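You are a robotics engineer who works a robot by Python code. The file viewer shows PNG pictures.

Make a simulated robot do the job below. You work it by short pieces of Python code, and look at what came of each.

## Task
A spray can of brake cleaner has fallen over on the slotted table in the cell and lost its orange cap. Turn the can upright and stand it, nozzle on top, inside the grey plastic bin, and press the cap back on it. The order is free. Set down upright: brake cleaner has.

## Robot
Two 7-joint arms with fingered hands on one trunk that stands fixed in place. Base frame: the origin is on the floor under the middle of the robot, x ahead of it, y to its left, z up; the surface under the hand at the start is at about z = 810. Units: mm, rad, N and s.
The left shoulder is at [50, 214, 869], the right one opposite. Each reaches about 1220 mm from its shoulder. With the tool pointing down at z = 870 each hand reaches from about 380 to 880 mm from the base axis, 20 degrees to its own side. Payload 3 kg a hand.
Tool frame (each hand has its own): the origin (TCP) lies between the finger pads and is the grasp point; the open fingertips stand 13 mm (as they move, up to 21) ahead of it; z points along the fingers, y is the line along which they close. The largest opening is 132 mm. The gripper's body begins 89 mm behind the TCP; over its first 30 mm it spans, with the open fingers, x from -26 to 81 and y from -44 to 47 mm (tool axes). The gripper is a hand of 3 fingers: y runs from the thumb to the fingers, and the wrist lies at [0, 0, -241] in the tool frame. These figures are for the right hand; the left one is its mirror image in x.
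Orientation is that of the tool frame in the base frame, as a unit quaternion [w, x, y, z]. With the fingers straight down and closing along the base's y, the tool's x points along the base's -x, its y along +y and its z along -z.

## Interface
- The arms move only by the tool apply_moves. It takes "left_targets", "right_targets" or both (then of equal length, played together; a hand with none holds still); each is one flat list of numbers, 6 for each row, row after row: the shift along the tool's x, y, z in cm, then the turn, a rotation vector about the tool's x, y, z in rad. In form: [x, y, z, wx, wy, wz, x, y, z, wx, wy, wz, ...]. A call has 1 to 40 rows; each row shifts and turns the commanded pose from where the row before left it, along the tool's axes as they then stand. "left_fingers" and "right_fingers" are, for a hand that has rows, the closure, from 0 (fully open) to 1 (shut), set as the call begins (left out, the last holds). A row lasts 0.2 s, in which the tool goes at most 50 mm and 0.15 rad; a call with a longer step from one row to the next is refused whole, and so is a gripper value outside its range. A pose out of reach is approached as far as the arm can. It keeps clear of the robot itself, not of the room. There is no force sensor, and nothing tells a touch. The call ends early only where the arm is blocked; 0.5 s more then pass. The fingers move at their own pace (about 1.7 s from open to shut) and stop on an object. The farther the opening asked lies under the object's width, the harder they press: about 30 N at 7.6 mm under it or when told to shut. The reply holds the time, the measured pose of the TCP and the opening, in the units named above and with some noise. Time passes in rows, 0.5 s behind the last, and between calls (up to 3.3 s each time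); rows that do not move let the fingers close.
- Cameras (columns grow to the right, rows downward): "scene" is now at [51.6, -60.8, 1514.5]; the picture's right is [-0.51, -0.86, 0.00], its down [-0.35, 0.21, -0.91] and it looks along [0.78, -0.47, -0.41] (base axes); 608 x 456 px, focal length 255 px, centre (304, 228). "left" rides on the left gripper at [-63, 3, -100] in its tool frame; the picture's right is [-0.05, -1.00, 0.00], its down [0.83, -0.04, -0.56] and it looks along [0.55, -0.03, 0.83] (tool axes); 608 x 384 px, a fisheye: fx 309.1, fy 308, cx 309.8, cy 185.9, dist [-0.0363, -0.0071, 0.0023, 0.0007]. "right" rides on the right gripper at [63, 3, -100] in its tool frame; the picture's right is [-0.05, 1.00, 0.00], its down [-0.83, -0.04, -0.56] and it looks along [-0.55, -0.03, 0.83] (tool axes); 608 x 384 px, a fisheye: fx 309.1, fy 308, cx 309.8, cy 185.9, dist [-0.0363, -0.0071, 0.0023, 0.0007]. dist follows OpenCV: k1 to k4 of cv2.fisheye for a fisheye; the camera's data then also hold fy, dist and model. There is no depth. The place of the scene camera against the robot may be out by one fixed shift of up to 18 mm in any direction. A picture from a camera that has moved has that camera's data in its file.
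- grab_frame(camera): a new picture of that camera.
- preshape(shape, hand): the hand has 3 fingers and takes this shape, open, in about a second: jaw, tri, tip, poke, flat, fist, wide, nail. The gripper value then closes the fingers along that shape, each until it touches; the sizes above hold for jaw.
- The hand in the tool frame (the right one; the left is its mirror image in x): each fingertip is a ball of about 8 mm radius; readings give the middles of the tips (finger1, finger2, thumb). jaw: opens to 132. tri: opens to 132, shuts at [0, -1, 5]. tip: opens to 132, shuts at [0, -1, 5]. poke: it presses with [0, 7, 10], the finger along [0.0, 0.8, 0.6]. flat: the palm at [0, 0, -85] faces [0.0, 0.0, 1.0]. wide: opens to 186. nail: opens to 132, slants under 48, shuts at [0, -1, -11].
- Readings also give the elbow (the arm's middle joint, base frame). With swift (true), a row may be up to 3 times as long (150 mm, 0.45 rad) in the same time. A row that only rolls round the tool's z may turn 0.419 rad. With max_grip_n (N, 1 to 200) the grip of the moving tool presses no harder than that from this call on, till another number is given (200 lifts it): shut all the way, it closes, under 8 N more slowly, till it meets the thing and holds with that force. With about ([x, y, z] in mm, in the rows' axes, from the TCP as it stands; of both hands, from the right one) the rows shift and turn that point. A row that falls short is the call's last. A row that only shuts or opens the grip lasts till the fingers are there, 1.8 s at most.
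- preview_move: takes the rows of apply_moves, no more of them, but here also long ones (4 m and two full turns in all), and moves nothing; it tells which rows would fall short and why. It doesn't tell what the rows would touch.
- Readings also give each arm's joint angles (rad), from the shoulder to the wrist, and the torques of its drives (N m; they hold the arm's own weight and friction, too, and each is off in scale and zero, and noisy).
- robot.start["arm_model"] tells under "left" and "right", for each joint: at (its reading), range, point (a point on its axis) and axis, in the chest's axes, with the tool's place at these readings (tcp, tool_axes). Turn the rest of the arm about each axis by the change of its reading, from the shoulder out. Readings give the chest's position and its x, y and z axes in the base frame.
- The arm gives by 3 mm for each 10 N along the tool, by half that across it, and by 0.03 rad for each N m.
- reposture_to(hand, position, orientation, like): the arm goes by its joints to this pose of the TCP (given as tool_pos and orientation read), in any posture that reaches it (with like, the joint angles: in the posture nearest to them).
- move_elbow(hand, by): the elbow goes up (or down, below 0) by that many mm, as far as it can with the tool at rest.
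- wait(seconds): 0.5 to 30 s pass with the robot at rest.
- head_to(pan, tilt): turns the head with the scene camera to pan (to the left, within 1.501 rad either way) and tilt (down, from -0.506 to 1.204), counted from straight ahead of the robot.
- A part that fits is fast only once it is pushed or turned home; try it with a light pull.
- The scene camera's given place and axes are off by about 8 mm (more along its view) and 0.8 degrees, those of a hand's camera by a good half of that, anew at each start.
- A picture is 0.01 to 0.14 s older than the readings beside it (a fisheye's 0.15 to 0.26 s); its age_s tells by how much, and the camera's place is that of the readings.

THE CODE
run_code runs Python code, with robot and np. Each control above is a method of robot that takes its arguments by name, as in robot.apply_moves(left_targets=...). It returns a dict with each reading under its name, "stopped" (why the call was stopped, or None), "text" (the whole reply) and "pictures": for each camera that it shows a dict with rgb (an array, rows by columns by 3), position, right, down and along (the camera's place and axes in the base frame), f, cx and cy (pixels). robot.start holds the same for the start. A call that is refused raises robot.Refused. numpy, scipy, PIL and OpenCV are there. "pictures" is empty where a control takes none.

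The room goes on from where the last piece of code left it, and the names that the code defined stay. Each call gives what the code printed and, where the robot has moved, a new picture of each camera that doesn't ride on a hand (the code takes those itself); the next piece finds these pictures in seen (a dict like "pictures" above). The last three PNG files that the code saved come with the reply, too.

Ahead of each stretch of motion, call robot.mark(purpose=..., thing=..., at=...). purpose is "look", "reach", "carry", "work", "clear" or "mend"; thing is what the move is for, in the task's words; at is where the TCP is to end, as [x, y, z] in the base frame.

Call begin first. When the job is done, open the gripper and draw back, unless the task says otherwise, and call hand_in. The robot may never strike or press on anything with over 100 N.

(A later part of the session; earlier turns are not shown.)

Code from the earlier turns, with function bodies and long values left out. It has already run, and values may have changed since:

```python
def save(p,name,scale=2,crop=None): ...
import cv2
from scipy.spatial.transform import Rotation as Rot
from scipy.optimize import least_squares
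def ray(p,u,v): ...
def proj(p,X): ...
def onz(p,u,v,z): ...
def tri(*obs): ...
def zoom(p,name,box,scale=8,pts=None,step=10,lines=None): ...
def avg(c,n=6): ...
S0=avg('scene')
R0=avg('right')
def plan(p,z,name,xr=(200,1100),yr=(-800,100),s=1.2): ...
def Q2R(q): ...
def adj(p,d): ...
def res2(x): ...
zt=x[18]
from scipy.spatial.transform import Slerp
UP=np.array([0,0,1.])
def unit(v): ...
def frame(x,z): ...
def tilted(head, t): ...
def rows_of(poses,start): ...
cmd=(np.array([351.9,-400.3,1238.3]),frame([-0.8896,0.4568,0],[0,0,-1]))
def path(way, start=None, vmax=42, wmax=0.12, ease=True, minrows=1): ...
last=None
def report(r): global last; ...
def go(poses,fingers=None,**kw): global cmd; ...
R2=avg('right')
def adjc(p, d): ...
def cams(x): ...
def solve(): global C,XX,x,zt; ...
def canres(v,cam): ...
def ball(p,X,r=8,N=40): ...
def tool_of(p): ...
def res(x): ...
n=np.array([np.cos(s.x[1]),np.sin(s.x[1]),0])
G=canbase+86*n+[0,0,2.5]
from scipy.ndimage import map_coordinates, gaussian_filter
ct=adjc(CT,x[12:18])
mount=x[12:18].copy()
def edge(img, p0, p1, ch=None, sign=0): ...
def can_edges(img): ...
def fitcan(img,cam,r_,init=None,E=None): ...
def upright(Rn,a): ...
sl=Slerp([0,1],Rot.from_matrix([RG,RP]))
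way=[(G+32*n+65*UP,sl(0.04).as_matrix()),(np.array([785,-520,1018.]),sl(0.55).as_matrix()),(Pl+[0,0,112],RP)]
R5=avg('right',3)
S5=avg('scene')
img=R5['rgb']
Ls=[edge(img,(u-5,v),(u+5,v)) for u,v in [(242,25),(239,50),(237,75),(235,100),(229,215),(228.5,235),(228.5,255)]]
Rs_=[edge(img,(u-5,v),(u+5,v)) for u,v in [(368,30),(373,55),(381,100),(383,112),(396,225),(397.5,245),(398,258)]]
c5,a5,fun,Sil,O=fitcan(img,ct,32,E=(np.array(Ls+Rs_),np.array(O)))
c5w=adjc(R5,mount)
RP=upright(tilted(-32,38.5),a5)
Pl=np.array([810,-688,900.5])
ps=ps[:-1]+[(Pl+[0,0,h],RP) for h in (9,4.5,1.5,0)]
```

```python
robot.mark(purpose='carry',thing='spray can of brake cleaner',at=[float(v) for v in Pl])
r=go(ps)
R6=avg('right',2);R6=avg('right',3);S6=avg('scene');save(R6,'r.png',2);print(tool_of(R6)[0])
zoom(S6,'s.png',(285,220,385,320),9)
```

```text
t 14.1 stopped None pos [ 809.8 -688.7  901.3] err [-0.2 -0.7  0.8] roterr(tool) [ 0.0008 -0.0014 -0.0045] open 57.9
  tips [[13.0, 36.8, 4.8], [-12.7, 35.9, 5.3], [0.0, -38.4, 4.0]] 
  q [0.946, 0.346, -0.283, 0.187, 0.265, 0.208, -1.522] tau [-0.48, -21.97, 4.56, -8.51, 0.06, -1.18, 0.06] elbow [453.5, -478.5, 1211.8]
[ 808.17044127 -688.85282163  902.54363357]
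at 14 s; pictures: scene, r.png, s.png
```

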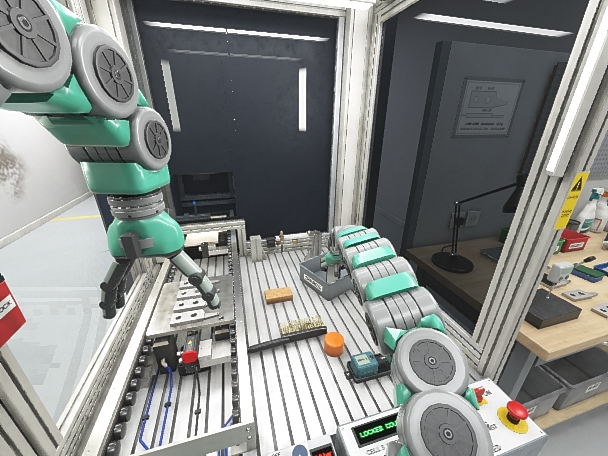

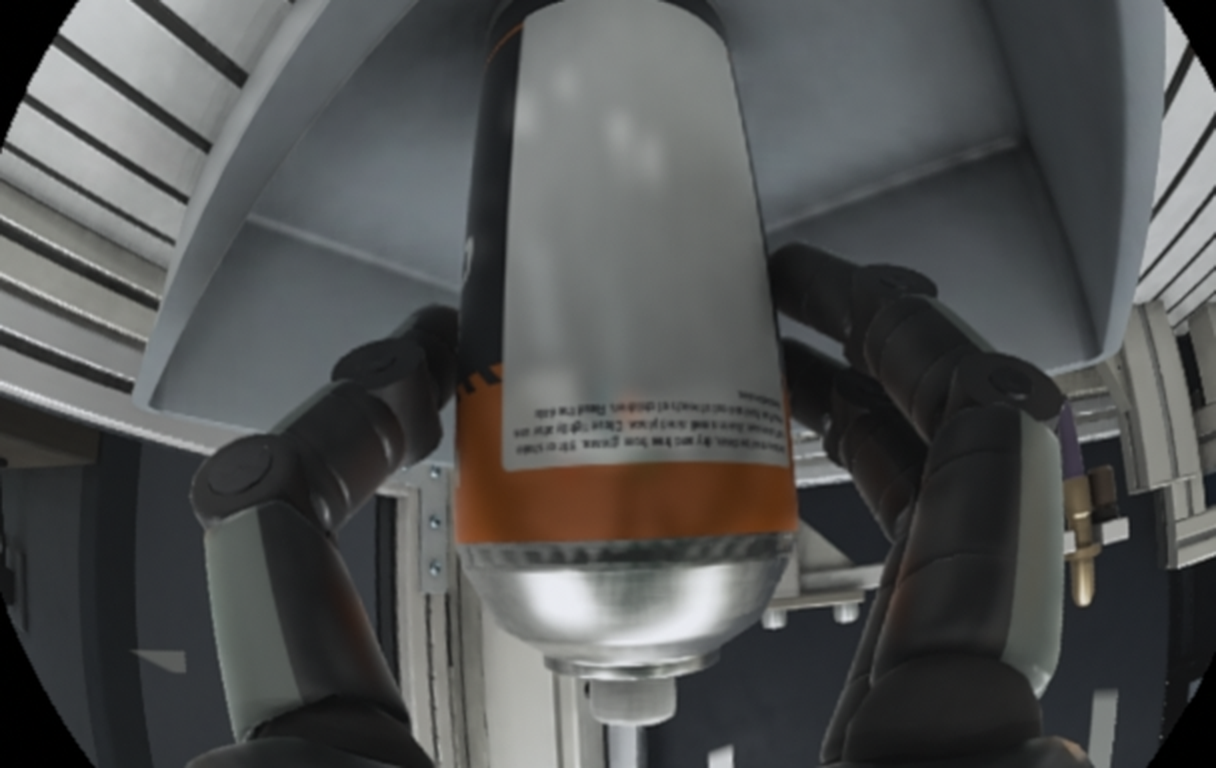

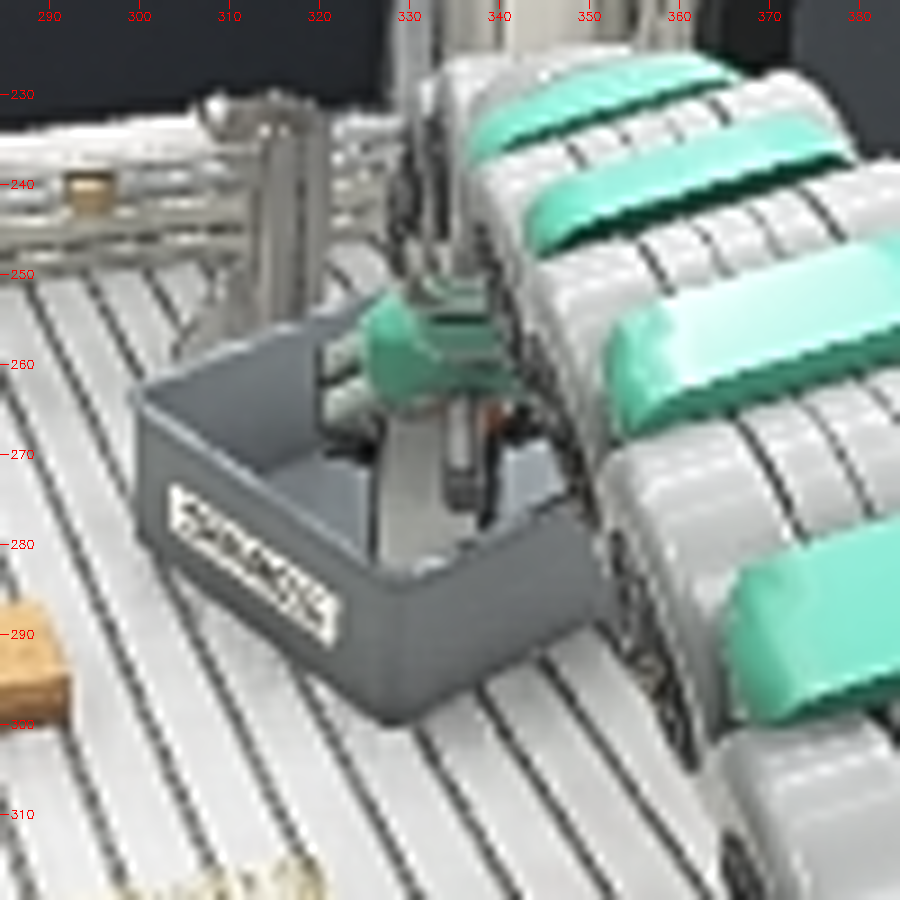

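```python
c6w=adjc(R6,mount)
def ridge(img,u,v,h=7):
    vs=np.arange(v-h,v+h,0.2);g=np.mean([map_coordinates(gaussian_filter(img.astype(float).mean(2),0.8),[vs,np.full_like(vs,u+du)],order=3) for du in (-1,0,1)],0)
    return (u,vs[np.argmin(np.gradient(g))])
A5=[ridge(R5['rgb'],u,v) for u,v in [(165,12),(185,21),(205,30),(230,42)]];B5=[ridge(R5['rgb'],u,v,4) for u,v in [(367,9),(372,7),(378,5)]]
A6=[ridge(R6['rgb'],u,v) for u,v in [(135,112),(160,122),(190,133),(220,144)]];B6=[ridge(R6['rgb'],u,v) for u,v in [(395,112),(420,102),(460,88),(495,77)]]
print(A5,B5,A6,B6)
for z in [806,810,814,818,822]:
    o=[]
    for p5,p6 in [(A5,A6),(B5,B6)]:
        Q=np.array([onz(c6w,*uv,z)[:2] for uv in p6]);m=Q.mean(0);nn=np.linalg.svd(Q-m)[2][1];nn*=np.sign(nn@[0.85,-0.53])
        o.append(np.mean([(onz(c5w,*uv,z)[:2]-m)@nn for uv in p5]).round(2))
    print(z,o)
print(tri((c6w,553,177),(c5w,507,37)),tri((c6w,68,202),(c5w,99,68)))
r=robot.preview_move(right_targets=[0]*6)
d=np.abs(R6['rgb'].astype(int)-R5['rgb']).astype(np.uint8)
img=R6['rgb']
O6=[edge(img,(u,v-8),(u,v+8),ch=[1,0,-1],sign=-1) for u,v in [(240,272),(255,272),(270,272),(290,272),(310,271),(330,270),(350,269),(370,268),(385,267)]]
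print((np.array(O6)-O)[:,1])
zoom(R6,'r.png',(200,0,420,120),5,pts=Sil)
```

```text
[(165, np.float64(12.600000000000007)), (185, np.float64(21.199999999999974)), (205, np.float64(29.599999999999977)), (230, np.float64(41.600000000000094))] [(367, np.float64(9.400000000000004)), (372, np.float64(7.200000000000004)), (378, np.float64(4.199999999999999))] [(135, np.float64(113.80000000000013)), (160, np.float64(122.0000000000001)), (190, np.float64(132.2000000000001)), (220, np.float64(142.59999999999968))] [(395, np.float64(111.40000000000009)), (420, np.float64(102.4000000000001)), (460, np.float64(88.4000000000001)), (495, np.float64(76.6000000000001))]
806 [np.float64(-5.47), np.float64(-6.49)]
810 [np.float64(-2.36), np.float64(-3.74)]
814 [np.float64(0.75), np.float64(-0.98)]
818 [np.float64(3.87), np.float64(1.78)]
822 [np.float64(6.98), np.float64(4.54)]
(array([ 922.5, -574. ,  898.4]), [np.float64(1.0), np.float64(1.0)]) (array([ 750.4, -862.6,  898.8]), [np.float64(1.3), np.float64(1.3)])
[-0.8 -1.2 -1.4 -1.8 -1.2 -1.8 -1.4 -1.2 -1.2]
at 14 s; pictures: scene, r.png
```

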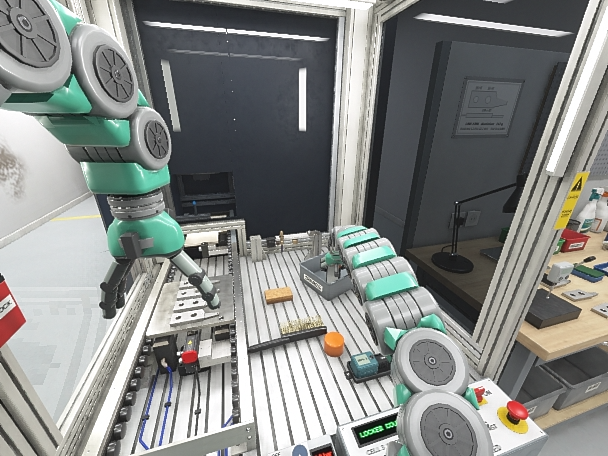

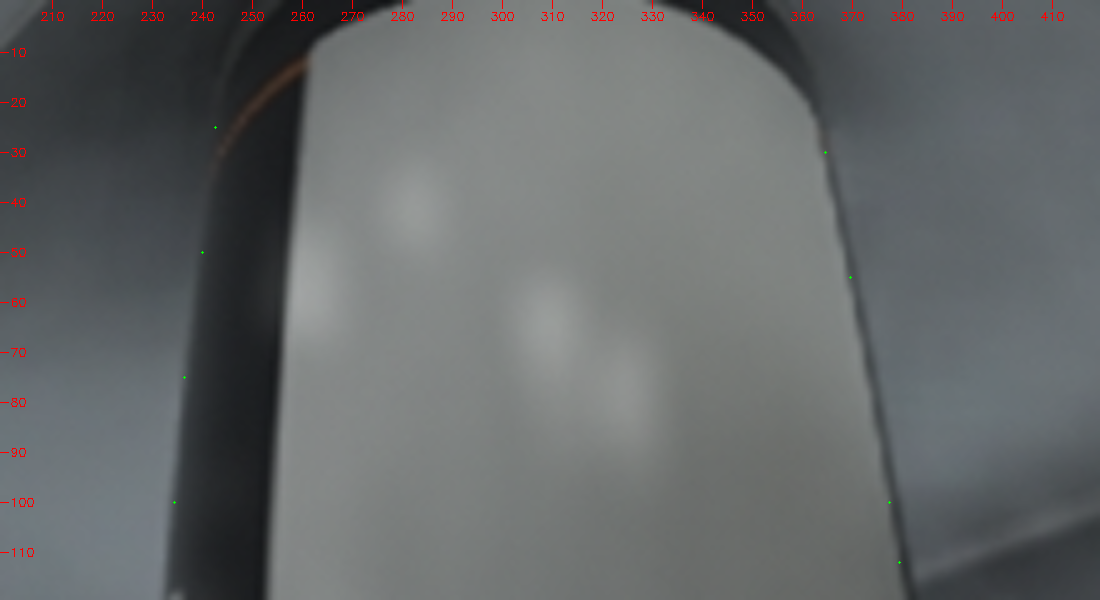

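```python
Pl=Pl-[0,0,3]
robot.mark(purpose='carry',thing='spray can of brake cleaner',at=[float(v) for v in Pl])
r=go([(Pl+[0,0,1.2],RP),(Pl,RP),(Pl,RP)])
R7=avg('right',2);R7=avg('right',3);print(tool_of(R7)[0])
img=R7['rgb']
O7=[edge(img,(u,v-8),(u,v+8),ch=[1,0,-1],sign=-1) for u,v in [(240,272),(255,272),(270,272),(290,272),(310,271),(330,270),(350,269),(370,268),(385,267)]]
print((np.array(O7)-np.array(O6))[:,1]);save(R7,'r.png',2)
print([round(ridge(R7['rgb'],u,v)[1]-v,1) for u,v in A6+B6])
```

```text
t 14.8 stopped None pos [ 809.8 -688.7  901. ] err [-0.2 -0.7  3.5] roterr(tool) [ 0.0021 -0.0037 -0.0049] open 57.9
  tips [[13.0, 36.8, 4.8], [-12.7, 35.9, 5.3], [0.0, -38.4, 4.0]] 
  q [0.946, 0.346, -0.283, 0.188, 0.267, 0.206, -1.524] tau [0.03, -11.91, 3.29, 0.83, 0.18, 1.59, 0.03] elbow [453.5, -478.5, 1211.8]
[ 808.65347991 -688.93923601  902.36375903]
[-0.6 -0.8 -0.6 -0.6 -1.2 -0.6 -0.6 -0.4 -0.2]
[np.float64(1.2), np.float64(1.4), np.float64(1.2), np.float64(1.4), np.float64(0.8), np.float64(0.8), np.float64(0.8), np.float64(0.8)]
at 15 s; pictures: scene, r.png
```

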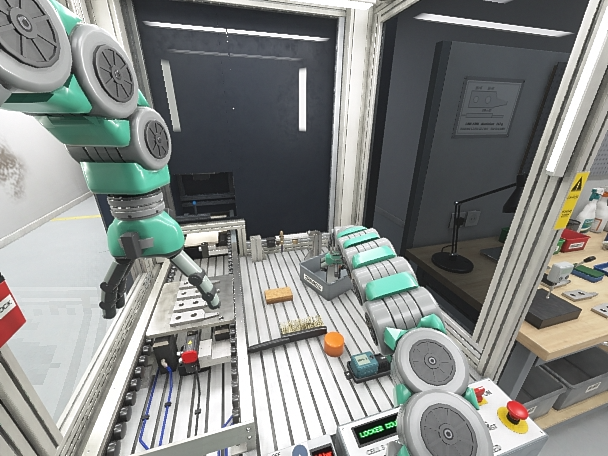

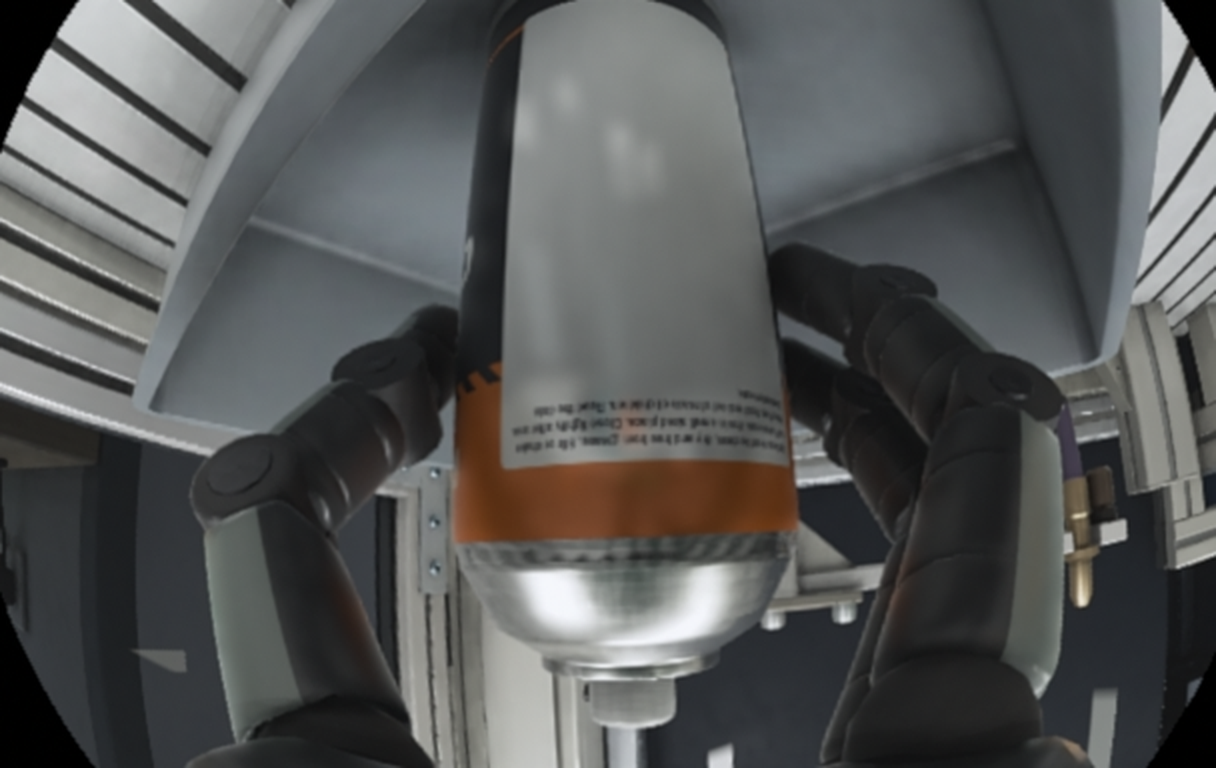

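```python
from scipy.spatial import ConvexHull
def orange_contour(img,seed,box,thr=None):
    f=img.astype(float);s=(f[...,0]-f[...,2])/(f[...,0]+f[...,2]+20)
    k=4;x0,y0,x1,y1=box
    sb=cv2.resize(s[y0:y1,x0:x1],None,fx=k,fy=k,interpolation=cv2.INTER_CUBIC)
    m=(sb>(thr or 0.15)).astype(np.uint8)
    nlab,lab=cv2.connectedComponents(m);m=(lab==lab[int((seed[1]-y0)*k),int((seed[0]-x0)*k)]).astype(np.uint8)
    cn=max(cv2.findContours(m,cv2.RETR_EXTERNAL,cv2.CHAIN_APPROX_NONE)[0],key=len)[:,0,:].astype(float)
    return (cn+0.5)/k-0.5+[x0,y0]
def cyl_pts(c,a,r_,h,fil=3,N=72):
    e1=unit(np.cross(a,[0.3,0.9,0.1]));e2=np.cross(a,e1);t=np.linspace(0,2*np.pi,N,endpoint=False);ring=np.outer(np.cos(t),e1)+np.outer(np.sin(t),e2)
    prof=[(r_,z) for z in np.linspace(0,h-fil,6)]+[(r_-fil+fil*np.cos(q),h-fil+fil*np.sin(q)) for q in (0.5,1.0,1.57)]
    return np.vstack([c+a*z+rr*ring for rr,z in prof])
def hull_dist(P2,uv):
    H=ConvexHull(P2);return (uv@H.equations[:,:2].T+H.equations[:,2]).max(1)
cS=orange_contour(S0['rgb'],(333,345),(315,322,352,365))[::6];cR=orange_contour(R0['rgb'],(322,132),(298,118,348,172),0.1)[::8]
c2=orange_contour(R2['rgb'],(82,325),(60,285,115,360));c2=c2[c2[:,0]<90+(c2[:,1]-290)*0.2][::8]
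def f(v):
    Pp=cyl_pts(np.array([v[0],v[1],zt]),UP,v[2],v[3])
    return np.r_[hull_dist(proj(C['S'],Pp),cS),hull_dist(proj(C['R'],Pp),cR),hull_dist(proj(C['R2'],Pp),c2)]
s_=least_squares(f,[523,-476,32,45],loss='soft_l1');print(s_.x,np.std(s_.fun));capx=s_.x
RC=tilted(-32,38);GC=np.array([capx[0],capx[1],zt+31])
preC=GC-70*RC[:,2]+[0,0,12]
way=[(Pl-105*RP[:,2],RP),(np.array([610,-548,985.]),RC),(preC,RC)]
ps=path(way,vmax=38)
print([p.round().tolist() for p,_ in ps]);print(robot.preview_move(right_targets=rows_of(ps+[(GC,RC)],cmd))['text'])
```

```text
[ 522.44191778 -475.84545187   32.23849075   43.22457972] 0.6947387382034719
[[805.0, -686.0, 909.0], [795.0, -680.0, 931.0], [779.0, -670.0, 961.0], [754.0, -654.0, 980.0], [725.0, -634.0, 982.0], [697.0, -613.0, 983.0], [668.0, -592.0, 984.0], [640.0, -571.0, 985.0], [612.0, -549.0, 985.0], [584.0, -528.0, 981.0], [557.0, -508.0, 969.0], [533.0, -489.0, 952.0], [510.0, -472.0, 932.0], [494.0, -459.0, 917.0], [486.0, -453.0, 909.0]]
right hand would fall short: row 14, 15, 16 (row 14: joint 4 at its end (1 is at the shoulder); short by 15.0 mm and 0.0 rad; no clear posture reaches the last pose from here; it does with the tool turned by [-0.175, 0.105, -0.157] rad about the base axes)
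right fingertips at the last pose, as now bent (base frame): [[536.0, -442.0, 830.0], [552.0, -453.0, 845.0], [504.0, -511.0, 839.0]]
at 15 s; pictures: scene
```

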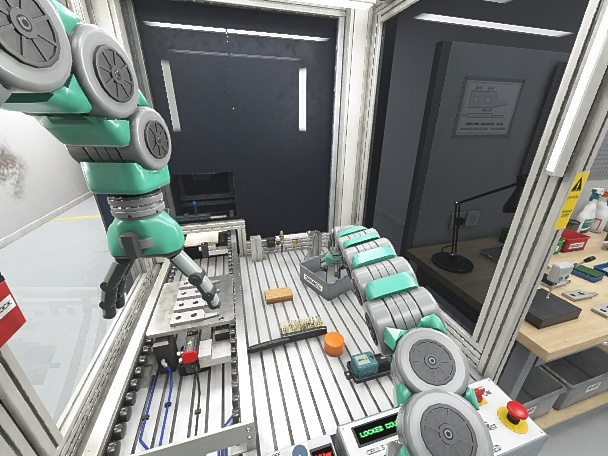

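```python
for t in [34,38]:
  for h in [-100,-85,-70,-55,-40,-10,10,30,50,70]:
    RC=tilted(h,t);preC=GC-60*RC[:,2]+[0,0,25]
    ps=path([(Pl-105*RP[:,2],RP),(np.array([630,-560,985.]),Slerp([0,1],Rot.from_matrix([RP,RC]))(0.55).as_matrix()),(preC,RC)],vmax=38)
    tx=robot.preview_move(right_targets=rows_of(ps+[(GC,RC)],cmd))['text'];print(t,h,len(ps),tx.split('\n')[0][:170])
```

```text
34 -100 16 every row is in reach
34 -85 15 every row is in reach
34 -70 14 every row is in reach
34 -55 14 every row is in reach
34 -40 14 every row is in reach
34 -10 14 every row is in reach
34 10 14 every row is in reach
34 30 15 every row is in reach
34 50 18 right hand would fall short: row 17, 18, 19 (row 17: joint 3, 7 at its end (1 is at the shoulder); short by 11.0 mm and 0.052 rad; another posture of the arm reaches the 
34 70 20 right hand would fall short: row 15, 16, 17, 18, 19, 20, 21 (row 15: joint 3, 7 at its end (1 is at the shoulder); short by 7.0 mm and 0.052 rad; another posture of the a
38 -100 16 every row is in reach
38 -85 15 every row is in reach
38 -70 14 every row is in reach
38 -55 14 every row is in reach
38 -40 14 right hand would fall short: row 14, 15 (row 14: joint 4 at its end (1 is at the shoulder); short by 13.0 mm and 0.0 rad; another posture of the arm reaches the last pose
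38 -10 14 every row is in reach
38 10 14 every row is in reach
38 30 15 every row is in reach
38 50 18 right hand would fall short: row 16, 17, 18, 19 (row 16: joint 3, 7 at its end (1 is at the shoulder); short by 8.0 mm and 0.035 rad; another posture of the arm reaches t
38 70 20 right hand would fall short: row 15, 16, 17, 18, 19, 20, 21 (row 15: joint 3, 7 at its end (1 is at the shoulder); short by 14.0 mm and 0.087 rad; another posture of the
at 15 s; pictures: scene
```

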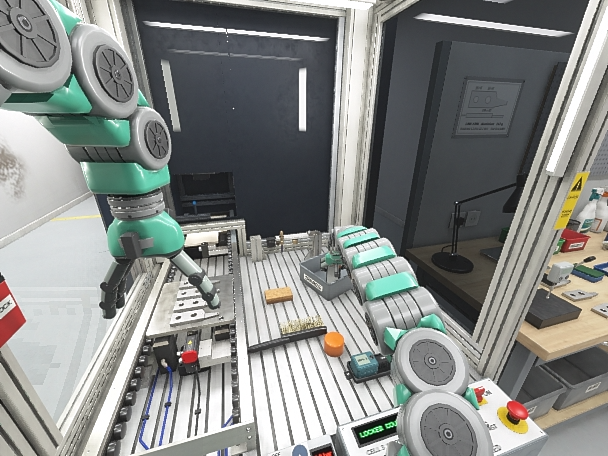

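```python
RC=tilted(-55,36);oC=unit([np.cos(np.radians(-55)),np.sin(np.radians(-55)),0])
GC=np.array([capx[0],capx[1],zt+29])-2.5*oC
preC=GC-60*RC[:,2]+[0,0,22]
W1=Pl-105*RP[:,2]
robot.mark(purpose='clear',thing='spray can of brake cleaner',at=[float(v) for v in W1])
r=go([cmd],fingers=0.34)
R8=avg('right',2);R8=avg('right',3);save(R8,'r0.png',2)
assert r['right_opening']>80
ps=path([(W1,RP),(np.array([630,-555,990.]),Slerp([0,1],Rot.from_matrix([RP,RC]))(0.55).as_matrix()),(preC,RC)],vmax=38)
tx=robot.preview_move(right_targets=rows_of(ps+[(GC,RC)],cmd))['text'];print(tx)
print([p.round().tolist() for p,_ in ps])
```

```text
t 20.0 stopped None pos [ 810.4 -689.3  896.7] err [ 0.4 -1.3 -0.8] roterr(tool) [ 0.0008 -0.0014 -0.0045] open 82.7
  tips [[12.3, 51.7, 4.3], [-12.2, 51.6, 4.3], [1.1, -51.8, 4.3]] 
  q [0.946, 0.347, -0.283, 0.187, 0.262, 0.206, -1.52] tau [0.44, -20.08, 4.71, -5.58, 0.09, -0.61, 0.01] elbow [452.8, -476.9, 1206.8]
every row is in reach
right fingertips at the last pose, as now bent (base frame): [[559.0, -440.0, 829.0], [570.0, -456.0, 843.0], [479.0, -506.0, 837.0]]
[[805.0, -686.0, 909.0], [795.0, -680.0, 931.0], [779.0, -670.0, 960.0], [755.0, -655.0, 979.0], [727.0, -634.0, 984.0], [700.0, -613.0, 987.0], [673.0, -591.0, 989.0], [646.0, -568.0, 990.0], [619.0, -546.0, 989.0], [593.0, -524.0, 982.0], [568.0, -503.0, 970.0], [545.0, -483.0, 953.0], [523.0, -464.0, 933.0], [508.0, -451.0, 918.0], [501.0, -445.0, 910.0]]
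at 20 s; pictures: scene, r0.png
```

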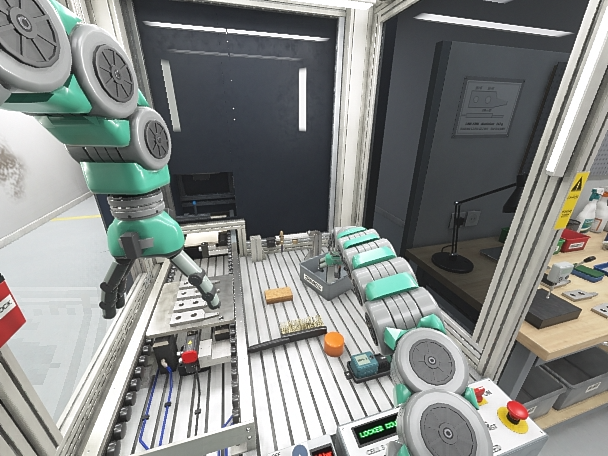

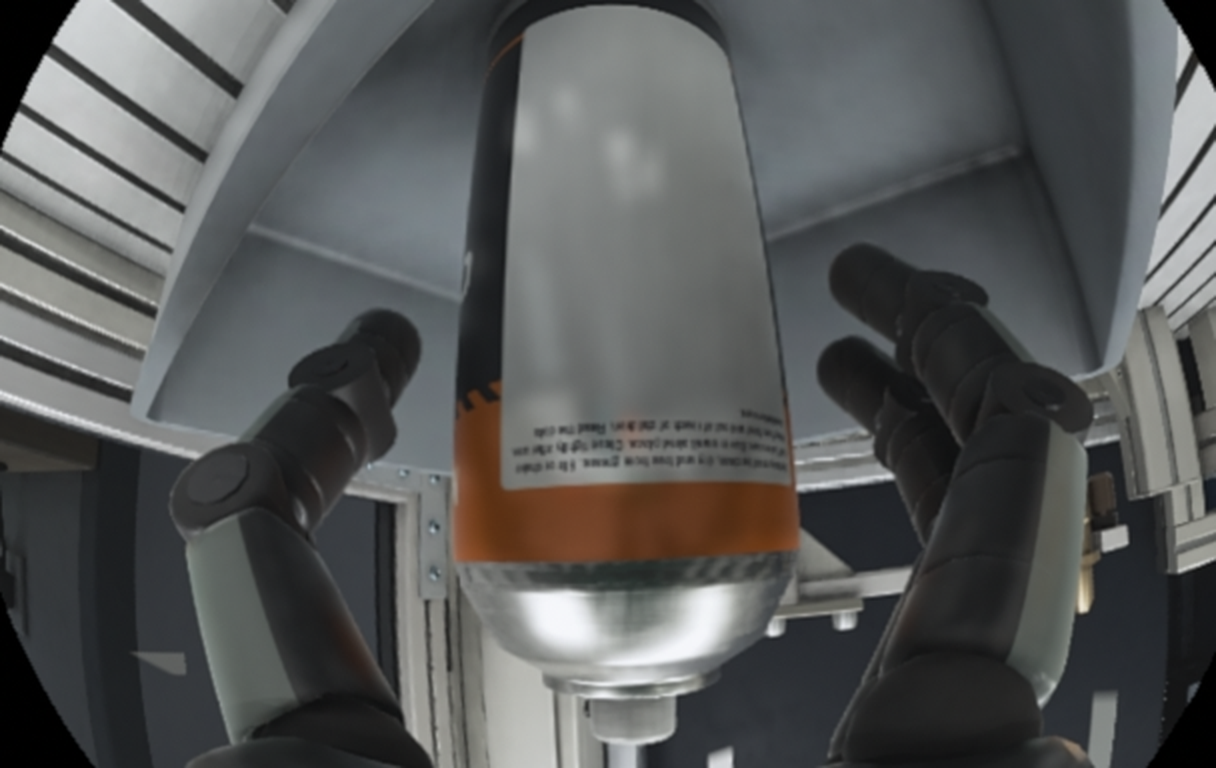

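```python
robot.mark(purpose='clear',thing='spray can of brake cleaner',at=[float(v) for v in W1])
r=go(path([(W1,RP)],vmax=38))
R9=avg('right',2);save(R9,'r0.png',2);cmd9=cmd
robot.mark(purpose='reach',thing='orange cap',at=[float(v) for v in GC])
ps=path([(np.array([630,-555,985.]),Slerp([0,1],Rot.from_matrix([RP,RC]))(0.55).as_matrix()),(preC,RC)],vmax=38)
tx=robot.preview_move(right_targets=rows_of(ps+[(GC,RC)],cmd))['text'];print(tx)
assert 'every row' in tx
r=go(ps)
R10=avg('right',2);R10=avg('right',3);save(R10,'r.png',2);cmd10=cmd;print(tool_of(R10)[0])
```

```text
t 21.5 stopped None pos [ 754.  -653.9  981.1] err [-0.   0.2  1.5] roterr(tool) [-0.0015 -0.0027 -0.0037] open 82.8
  tips [[12.3, 51.7, 4.3], [-12.2, 51.6, 4.3], [-0.3, -53.3, 4.2]] 
  q [0.864, 0.246, -0.243, 0.278, 0.487, 0.194, -1.731] tau [0.48, -19.15, 5.31, -4.89, 0.13, -0.93, 0.02] elbow [416.2, -425.6, 1298.0]
every row is in reach
right fingertips at the last pose, as now bent (base frame): [[559.0, -440.0, 829.0], [570.0, -456.0, 843.0], [479.0, -507.0, 837.0]]
t 24.2 stopped None pos [ 498.9 -444.5  909.3] err [-1.9  0.4 -1. ] roterr(tool) [ 0.004  -0.0065 -0.001 ] open 82.8
  tips [[12.3, 51.7, 4.3], [-12.2, 51.6, 4.3], [-0.3, -53.3, 4.2]] 
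  q [0.229, 0.061, -0.276, 0.623, 0.773, 0.017, -1.384] tau [0.79, -11.12, 2.06, -2.2, 0.14, -1.17, 0.09] elbow [313.1, -179.4, 1330.0]
[ 498.59471832 -444.40535188  910.99626405]
at 24 s; pictures: scene, r0.png, r.png
```

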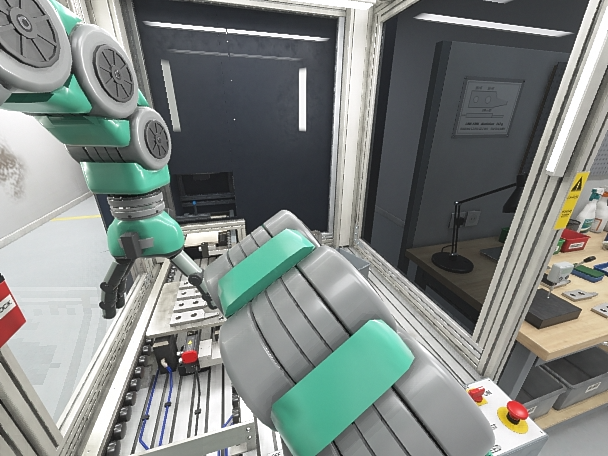

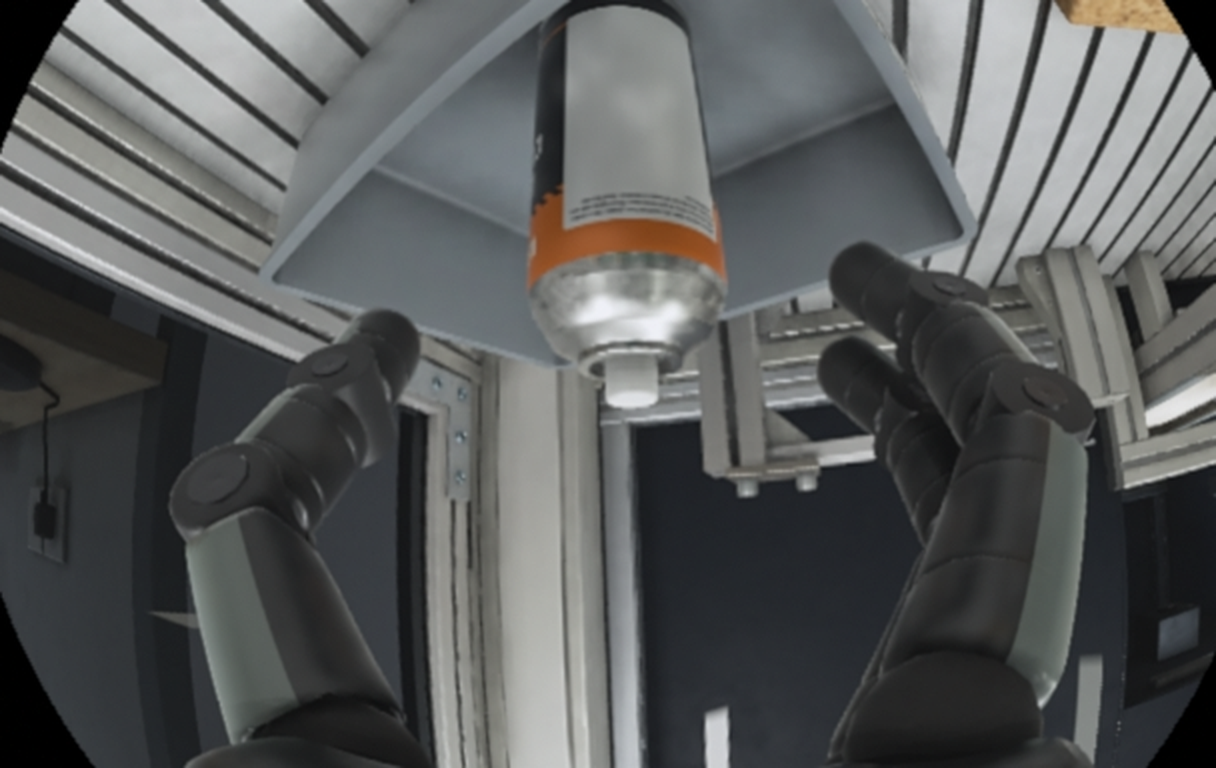

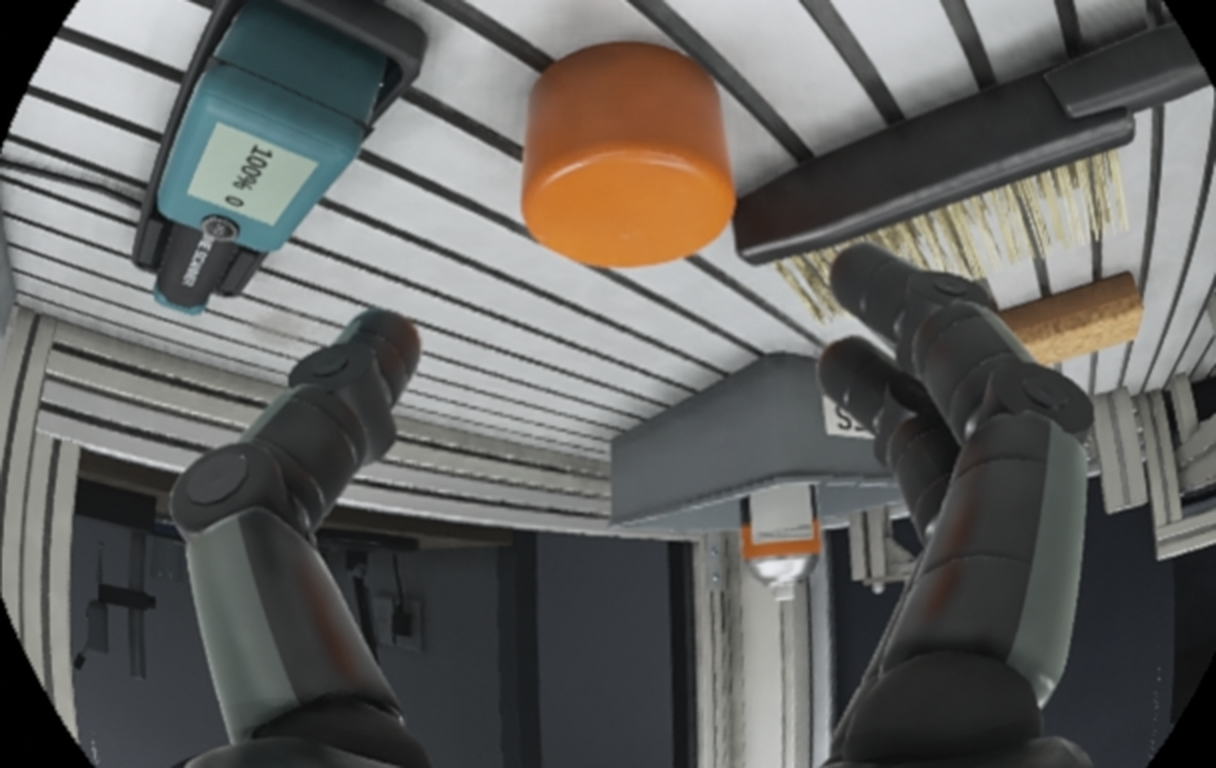

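```python
c10=adjc(R10,mount)
k10=orange_contour(R10['rgb'],(315,100),(250,10,380,145),0.15)[::10]
def f(v):
    Pp=cyl_pts(np.array([v[0],v[1],v[4]]),UP,v[2],v[3],fil=v[5])
    return np.r_[hull_dist(proj(c10,Pp),k10),(v[4]-zt)*3,0.3*(v[5]-3)]
s_=least_squares(f,[523,-476,32,45,zt,3],loss='soft_l1');print(s_.x,np.std(s_.fun));cap10=s_.x
Pp=cyl_pts(np.array([cap10[0],cap10[1],cap10[4]]),UP,cap10[2],cap10[3],fil=cap10[5],N=60)
zoom(R10,'r.png',(245,5,385,150),7,pts=np.vstack([proj(c10,Pp[:60]),proj(c10,Pp[-60:]),proj(c10,Pp[-240:-180])]))
print(last['left_tool_pos'],last['left_fingertips'],last['left_joint torques'])
for nm,uv,z in [('brush corner',(367,102),811),('brush top',(372,128),832),('brush',(450,62),811),('teal',(140,125),857),('teal',(183,66),850)]:
    print(nm,onz(c10,*uv,z).round())
```

```text
[ 520.50664796 -472.79197657   31.42830159   44.04679665  810.79347581
    1.0630239 ] 0.7470236293474379
[433.9, -49.8, 1237.5] [[-12.4, 74.2, 5.2], [12.3, 74.0, 4.4], [0.0, -75.4, 3.5]] [-0.33, -13.41, 1.61, -5.11, 0.01, 0.09, -0.22]
brush corner [ 588. -495.  811.]
brush top [ 594. -499.  832.]
brush [ 603. -418.  811.]
teal [ 425. -537.  857.]
teal [ 442. -476.  850.]
at 24 s; pictures: r.png
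```

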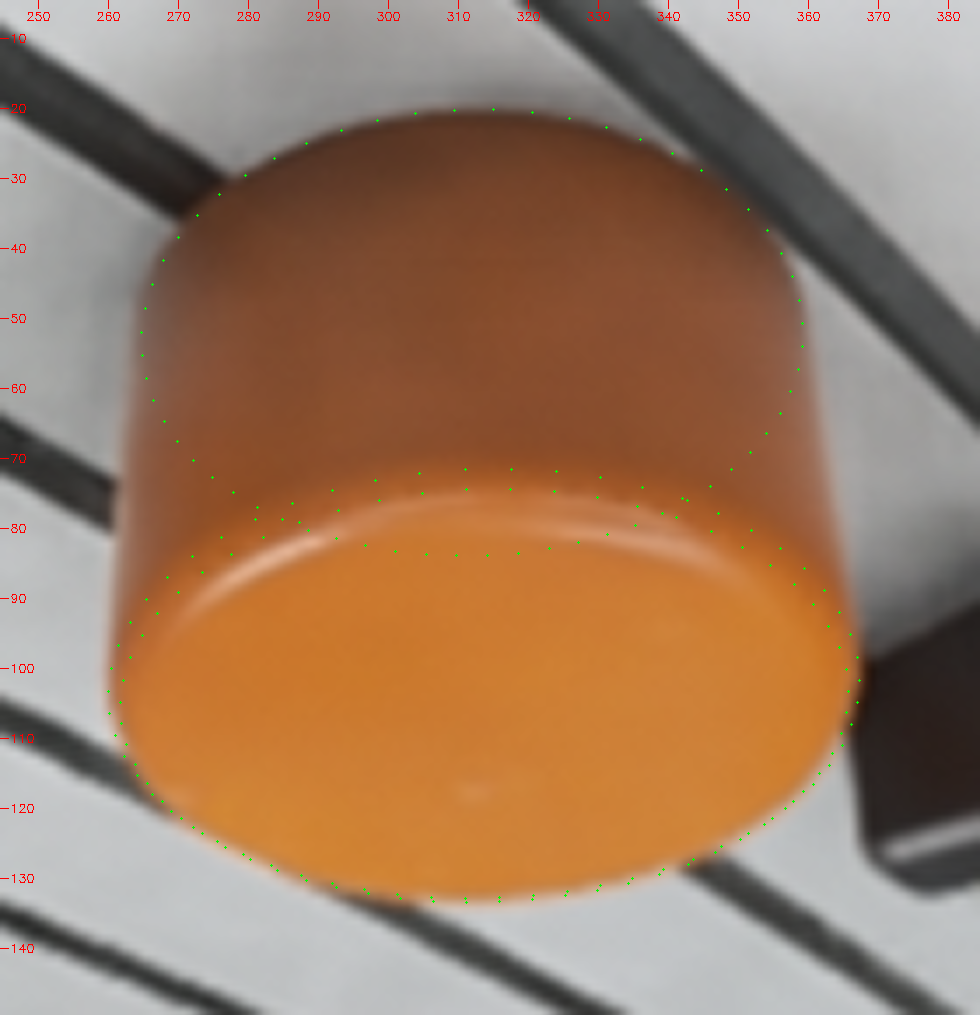

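```python
GC=np.array([521.4,-474.2,zt+29])-2.5*oC
ps=path([(GC-22*RC[:,2]+[0,0,4],RC),(GC,RC)],vmax=26)
tx=robot.preview_move(right_targets=rows_of(ps,cmd))['text'];print(tx,len(ps));assert 'every row' in tx
robot.mark(purpose='reach',thing='orange cap',at=[float(v) for v in GC])
r=go(ps)
```

```text
every row is in reach
right fingertips at the last pose, as now bent (base frame): [[557.0, -438.0, 829.0], [569.0, -454.0, 843.0], [477.0, -505.0, 837.0]] 6
t 25.9 stopped None pos [ 519.3 -472.5  839.1] err [-0.7 -0.3 -0.7] roterr(tool) [ 0.0024 -0.0037 -0.0033] open 82.8
  tips [[12.3, 51.7, 4.3], [-12.2, 51.6, 4.3], [-0.3, -53.3, 4.2]] 
  q [0.293, 0.129, -0.173, 0.614, 0.798, -0.072, -1.52] tau [0.17, -13.3, 1.22, -1.62, 0.03, -0.47, 0.07] elbow [364.8, -246.4, 1296.0]
at 26 s; pictures: scene
```

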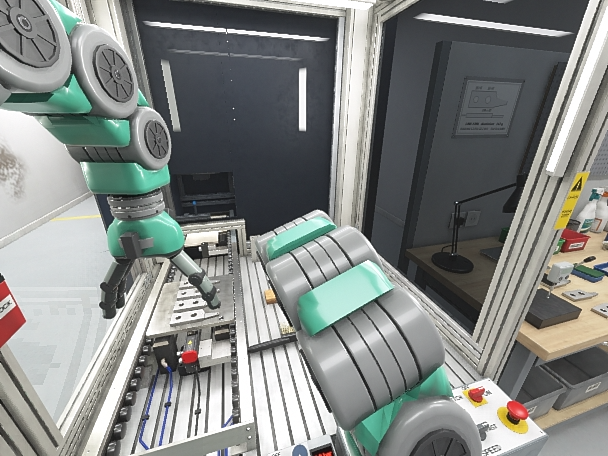

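```python
R11=avg('right',3);save(R11,'r.png',2);print(tool_of(R11)[0],cmd[0]);cmd11=cmd
k11=orange_contour(R11['rgb'],(315,200),(215,70,410,290),0.15)[::12]
def capfit_tool(k,r_,h,init=None,fix_axis=None,fil=2.5):
    def geo(v):
        return v[:3],(unit([-np.cos(v[3]),v[4],-np.sin(v[3])]) if fix_axis is None else fix_axis)
    def f(v):
        c,a=geo(v);return hull_dist(proj(ct,cyl_pts(c,a,r_,h,fil=fil,N=120)),k)
    s_=least_squares(f,init if init is not None else [15,0,25,np.radians(54),0],loss='soft_l1',f_scale=0.5)
    return (*geo(s_.x),s_.fun,s_.x)
for r_,h in [(31.5,44),(32,45),(32.5,46)]:
    cb,ab,fun,vv=capfit_tool(k11,r_,h)
    print(r_,cb.round(1),ab.round(3),np.degrees(vv[3]).round(1),np.std(fun).round(2),'world',(cmd[0]+cmd[1]@cb).round(1),(cmd[1]@ab).round(3))
zoom(R11,'r2.png',(205,60,420,300),4,pts=k11)
```

```text
[ 518.44574098 -473.24236055  840.06205644] [ 519.96605891 -472.15211989  839.79359648]
31.5 [14.2  2.7 25.9] [-0.567  0.015 -0.824] 55.5 2.5 world [ 524.3 -473.7  810.5] [-0.002  0.03   1.   ]
32 [13.5  2.6 28.2] [-0.571  0.015 -0.821] 55.2 2.55 world [ 525.4 -475.3  809. ] [0.001 0.026 1.   ]
32.5 [12.8  2.6 30.6] [-0.575  0.015 -0.818] 54.9 2.6 world [ 526.4 -476.9  807.5] [0.003 0.021 1.   ]
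at 26 s; pictures: r.png, r2.png
```

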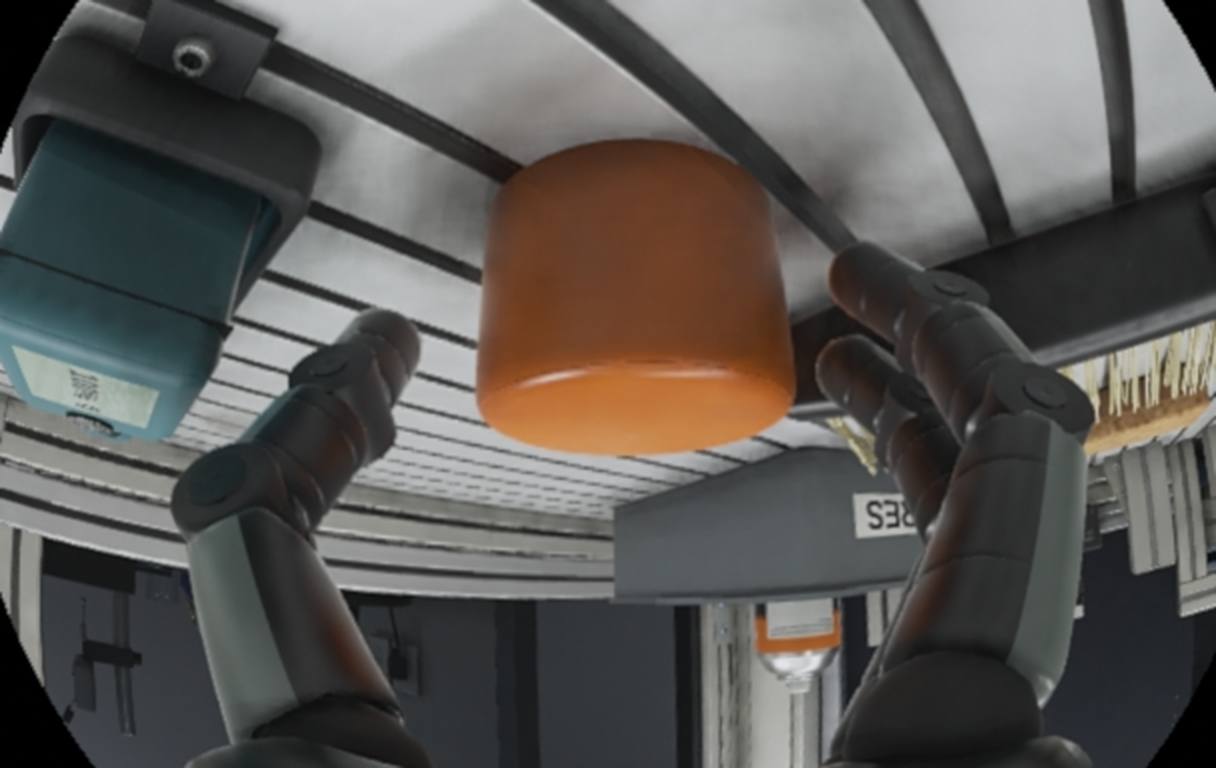

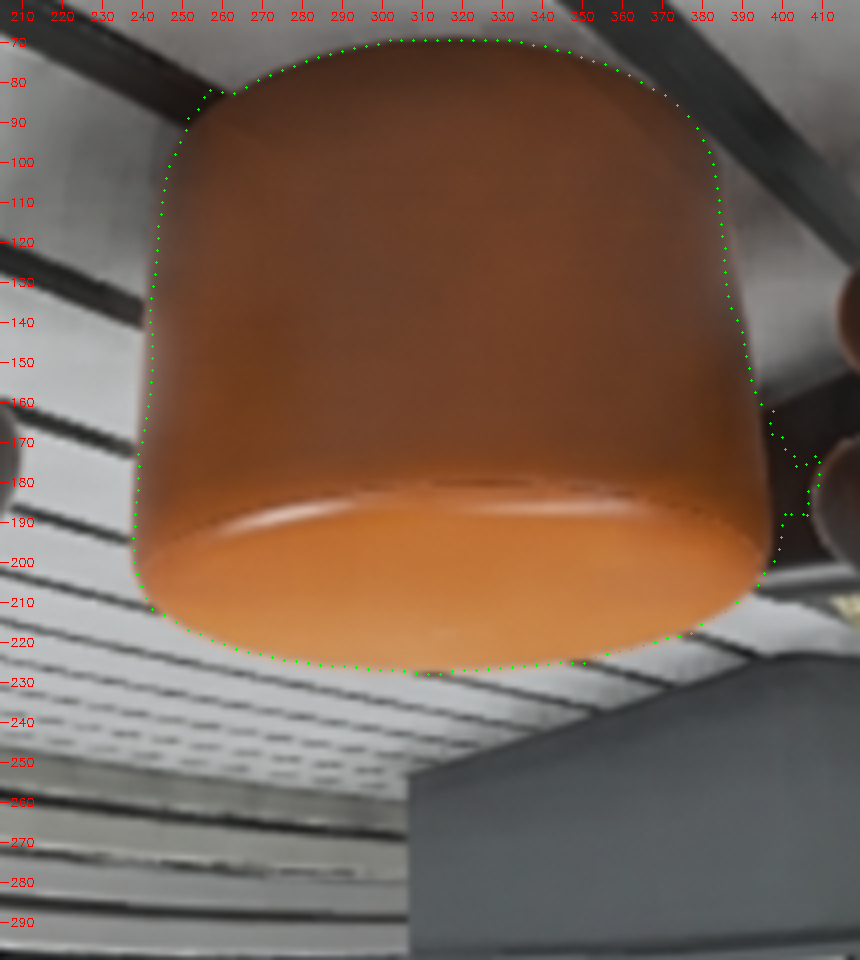

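```python
GC=GC+2.0*RC[:,1]
robot.mark(purpose='reach',thing='orange cap',at=[float(v) for v in GC])
r=go([(GC,RC),(GC,RC),(GC,RC),(GC,RC),(GC,RC)],fingers=1.0)
R12=avg('right',3);save(R12,'r.png',2);print(tool_of(R12)[0],cmd[0]);cmd12=cmd
```

```text
t 27.3 stopped None pos [ 521.1 -470.5  839.5] err [-0.5  0.5 -0.3] roterr(tool) [ 0.0024 -0.0037 -0.0033] open 61.6
  tips [[12.0, 36.8, 5.1], [-11.8, 36.7, 6.0], [0.3, -42.3, 4.3]] 
  q [0.29, 0.129, -0.175, 0.614, 0.801, -0.07, -1.515] tau [0.34, -12.67, 1.06, -2.59, 0.11, -0.59, 0.03] elbow [365.3, -242.9, 1290.5]
[ 519.5098429  -471.24523159  839.91822178] [ 521.604363   -471.00496702  839.79359648]
at 27 s; pictures: scene, r.png
```

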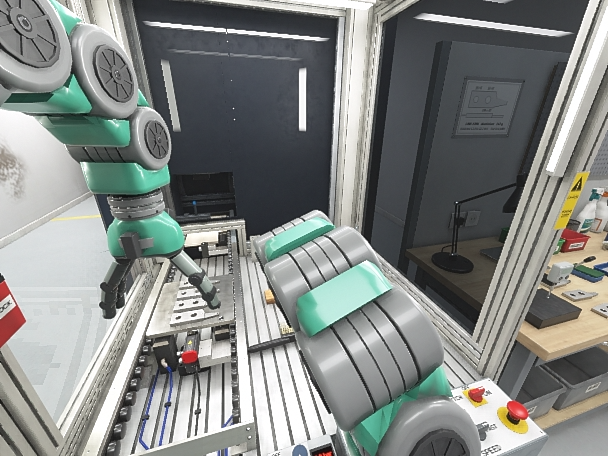

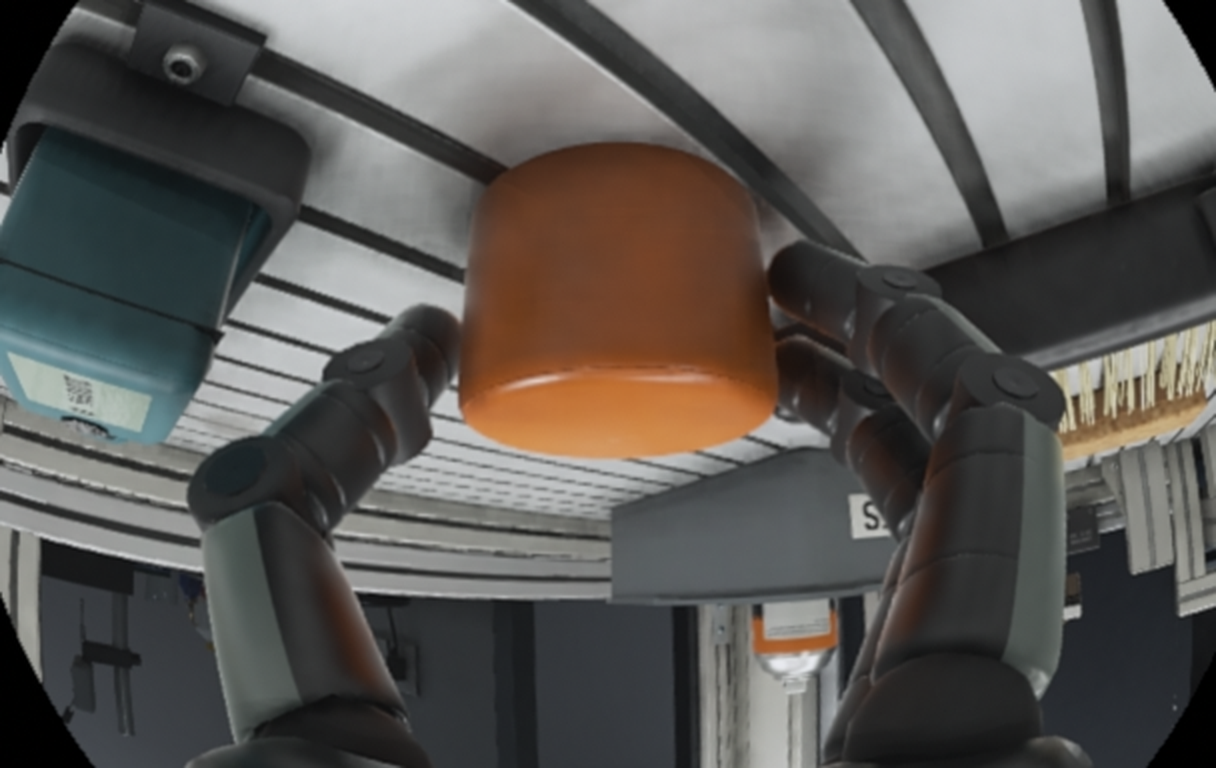

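```python
def ringfit(cam,uvs,c,r_):
    # height at which each ray meets the vertical cylinder (near side)
    out=[]
    for uv in uvs:
        o,d=ray(cam,*uv);w=(o-np.r_[c,0])[:2];dp=d[:2];A=dp@dp;B=dp@w;Cc=w@w-r_**2
        tt=(-B-np.sqrt(max(B*B-A*Cc,0)))/A;out.append((o+tt*d)[2])
    return np.array(out)
def axisfit(cam,sil,r_):
    def f(v):
        out=[]
        for uv in sil:
            o,d=ray(cam,*uv);m=unit(np.cross(UP,d));out.append(abs((o-np.r_[v,0])@m)-r_)
        return out
    s_=least_squares(f,[810,-688]);return s_.x,s_.fun
img=R8['rgb']
sil8=[edge(img,(u-5,v),(u+5,v)) for u,v in [(239,60),(237,80),(234.5,105),(228.5,215),(228,240),(228,262),(366,35),(371,60),(378,95),(385,135),(392,180),(397.5,250),(398.5,268)]]
O8=[edge(img,(u,v-8),(u,v+8),ch=[1,0,-1],sign=-1) for u,v in [(245,281),(270,281),(290,281),(310,280),(330,279),(350,278),(380,276)]]
img=R9['rgb']
sil9=[edge(img,(u-5,v),(u+5,v)) for u,v in [(269,30),(268,50),(267,65),(266,90),(265,110),(264.5,130),(346,25),(350,50),(353.5,75),(358,105),(361,125)]]
O9=[edge(img,(u,v-6),(u,v+6),ch=[1,0,-1],sign=-1) for u,v in [(275,137),(290,129),(305,126),(320,126),(335,128),(350,133)]]
for nm,p,sl_,O_ in [('R8',R8,sil8,O8),('R9',R9,sil9,O9)]:
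    for r_ in [31.5,32]:
        cam=adjc(p,mount);cxy,fun=axisfit(cam,sl_,r_);print(nm,r_,cxy.round(1),np.round(fun,1),ringfit(cam,O_,cxy,r_).round(1))
zoom(R8,'r.png',(215,250,415,384),6,pts=sil8+O8);zoom(R9,'r2.png',(250,90,380,215),8,pts=sil9+O9)
```

```text
R8 31.5 [ 808.3 -689.7] [ 0.   0.1  0.  -0.   0.2 -0.4 -0.5 -0.4 -0.6 -0.4  0.6  0.8  0.4] [940.7 940.8 940.8 940.8 940.8 940.7 940.7]
R8 32 [ 809.8 -690.7] [ 0.   0.1  0.  -0.   0.2 -0.4 -0.5 -0.4 -0.6 -0.4  0.6  0.8  0.5] [940.7 940.8 940.8 940.8 940.8 940.7 940.7]
R9 31.5 [ 810.1 -689.4] [-0.4  0.6  0.5 -0.4  0.1 -0.4 -0.7 -0.2 -0.3 -0.2  1.4] [940.7 940.8 940.6 940.9 940.7 940.1]
R9 32 [ 812.5 -691. ] [-0.4  0.6  0.5 -0.4  0.1 -0.5 -0.7 -0.2 -0.3 -0.3  1.5] [939.4 939.5 939.2 939.5 939.4 938.8]
at 27 s; pictures: r.png, r2.png
```

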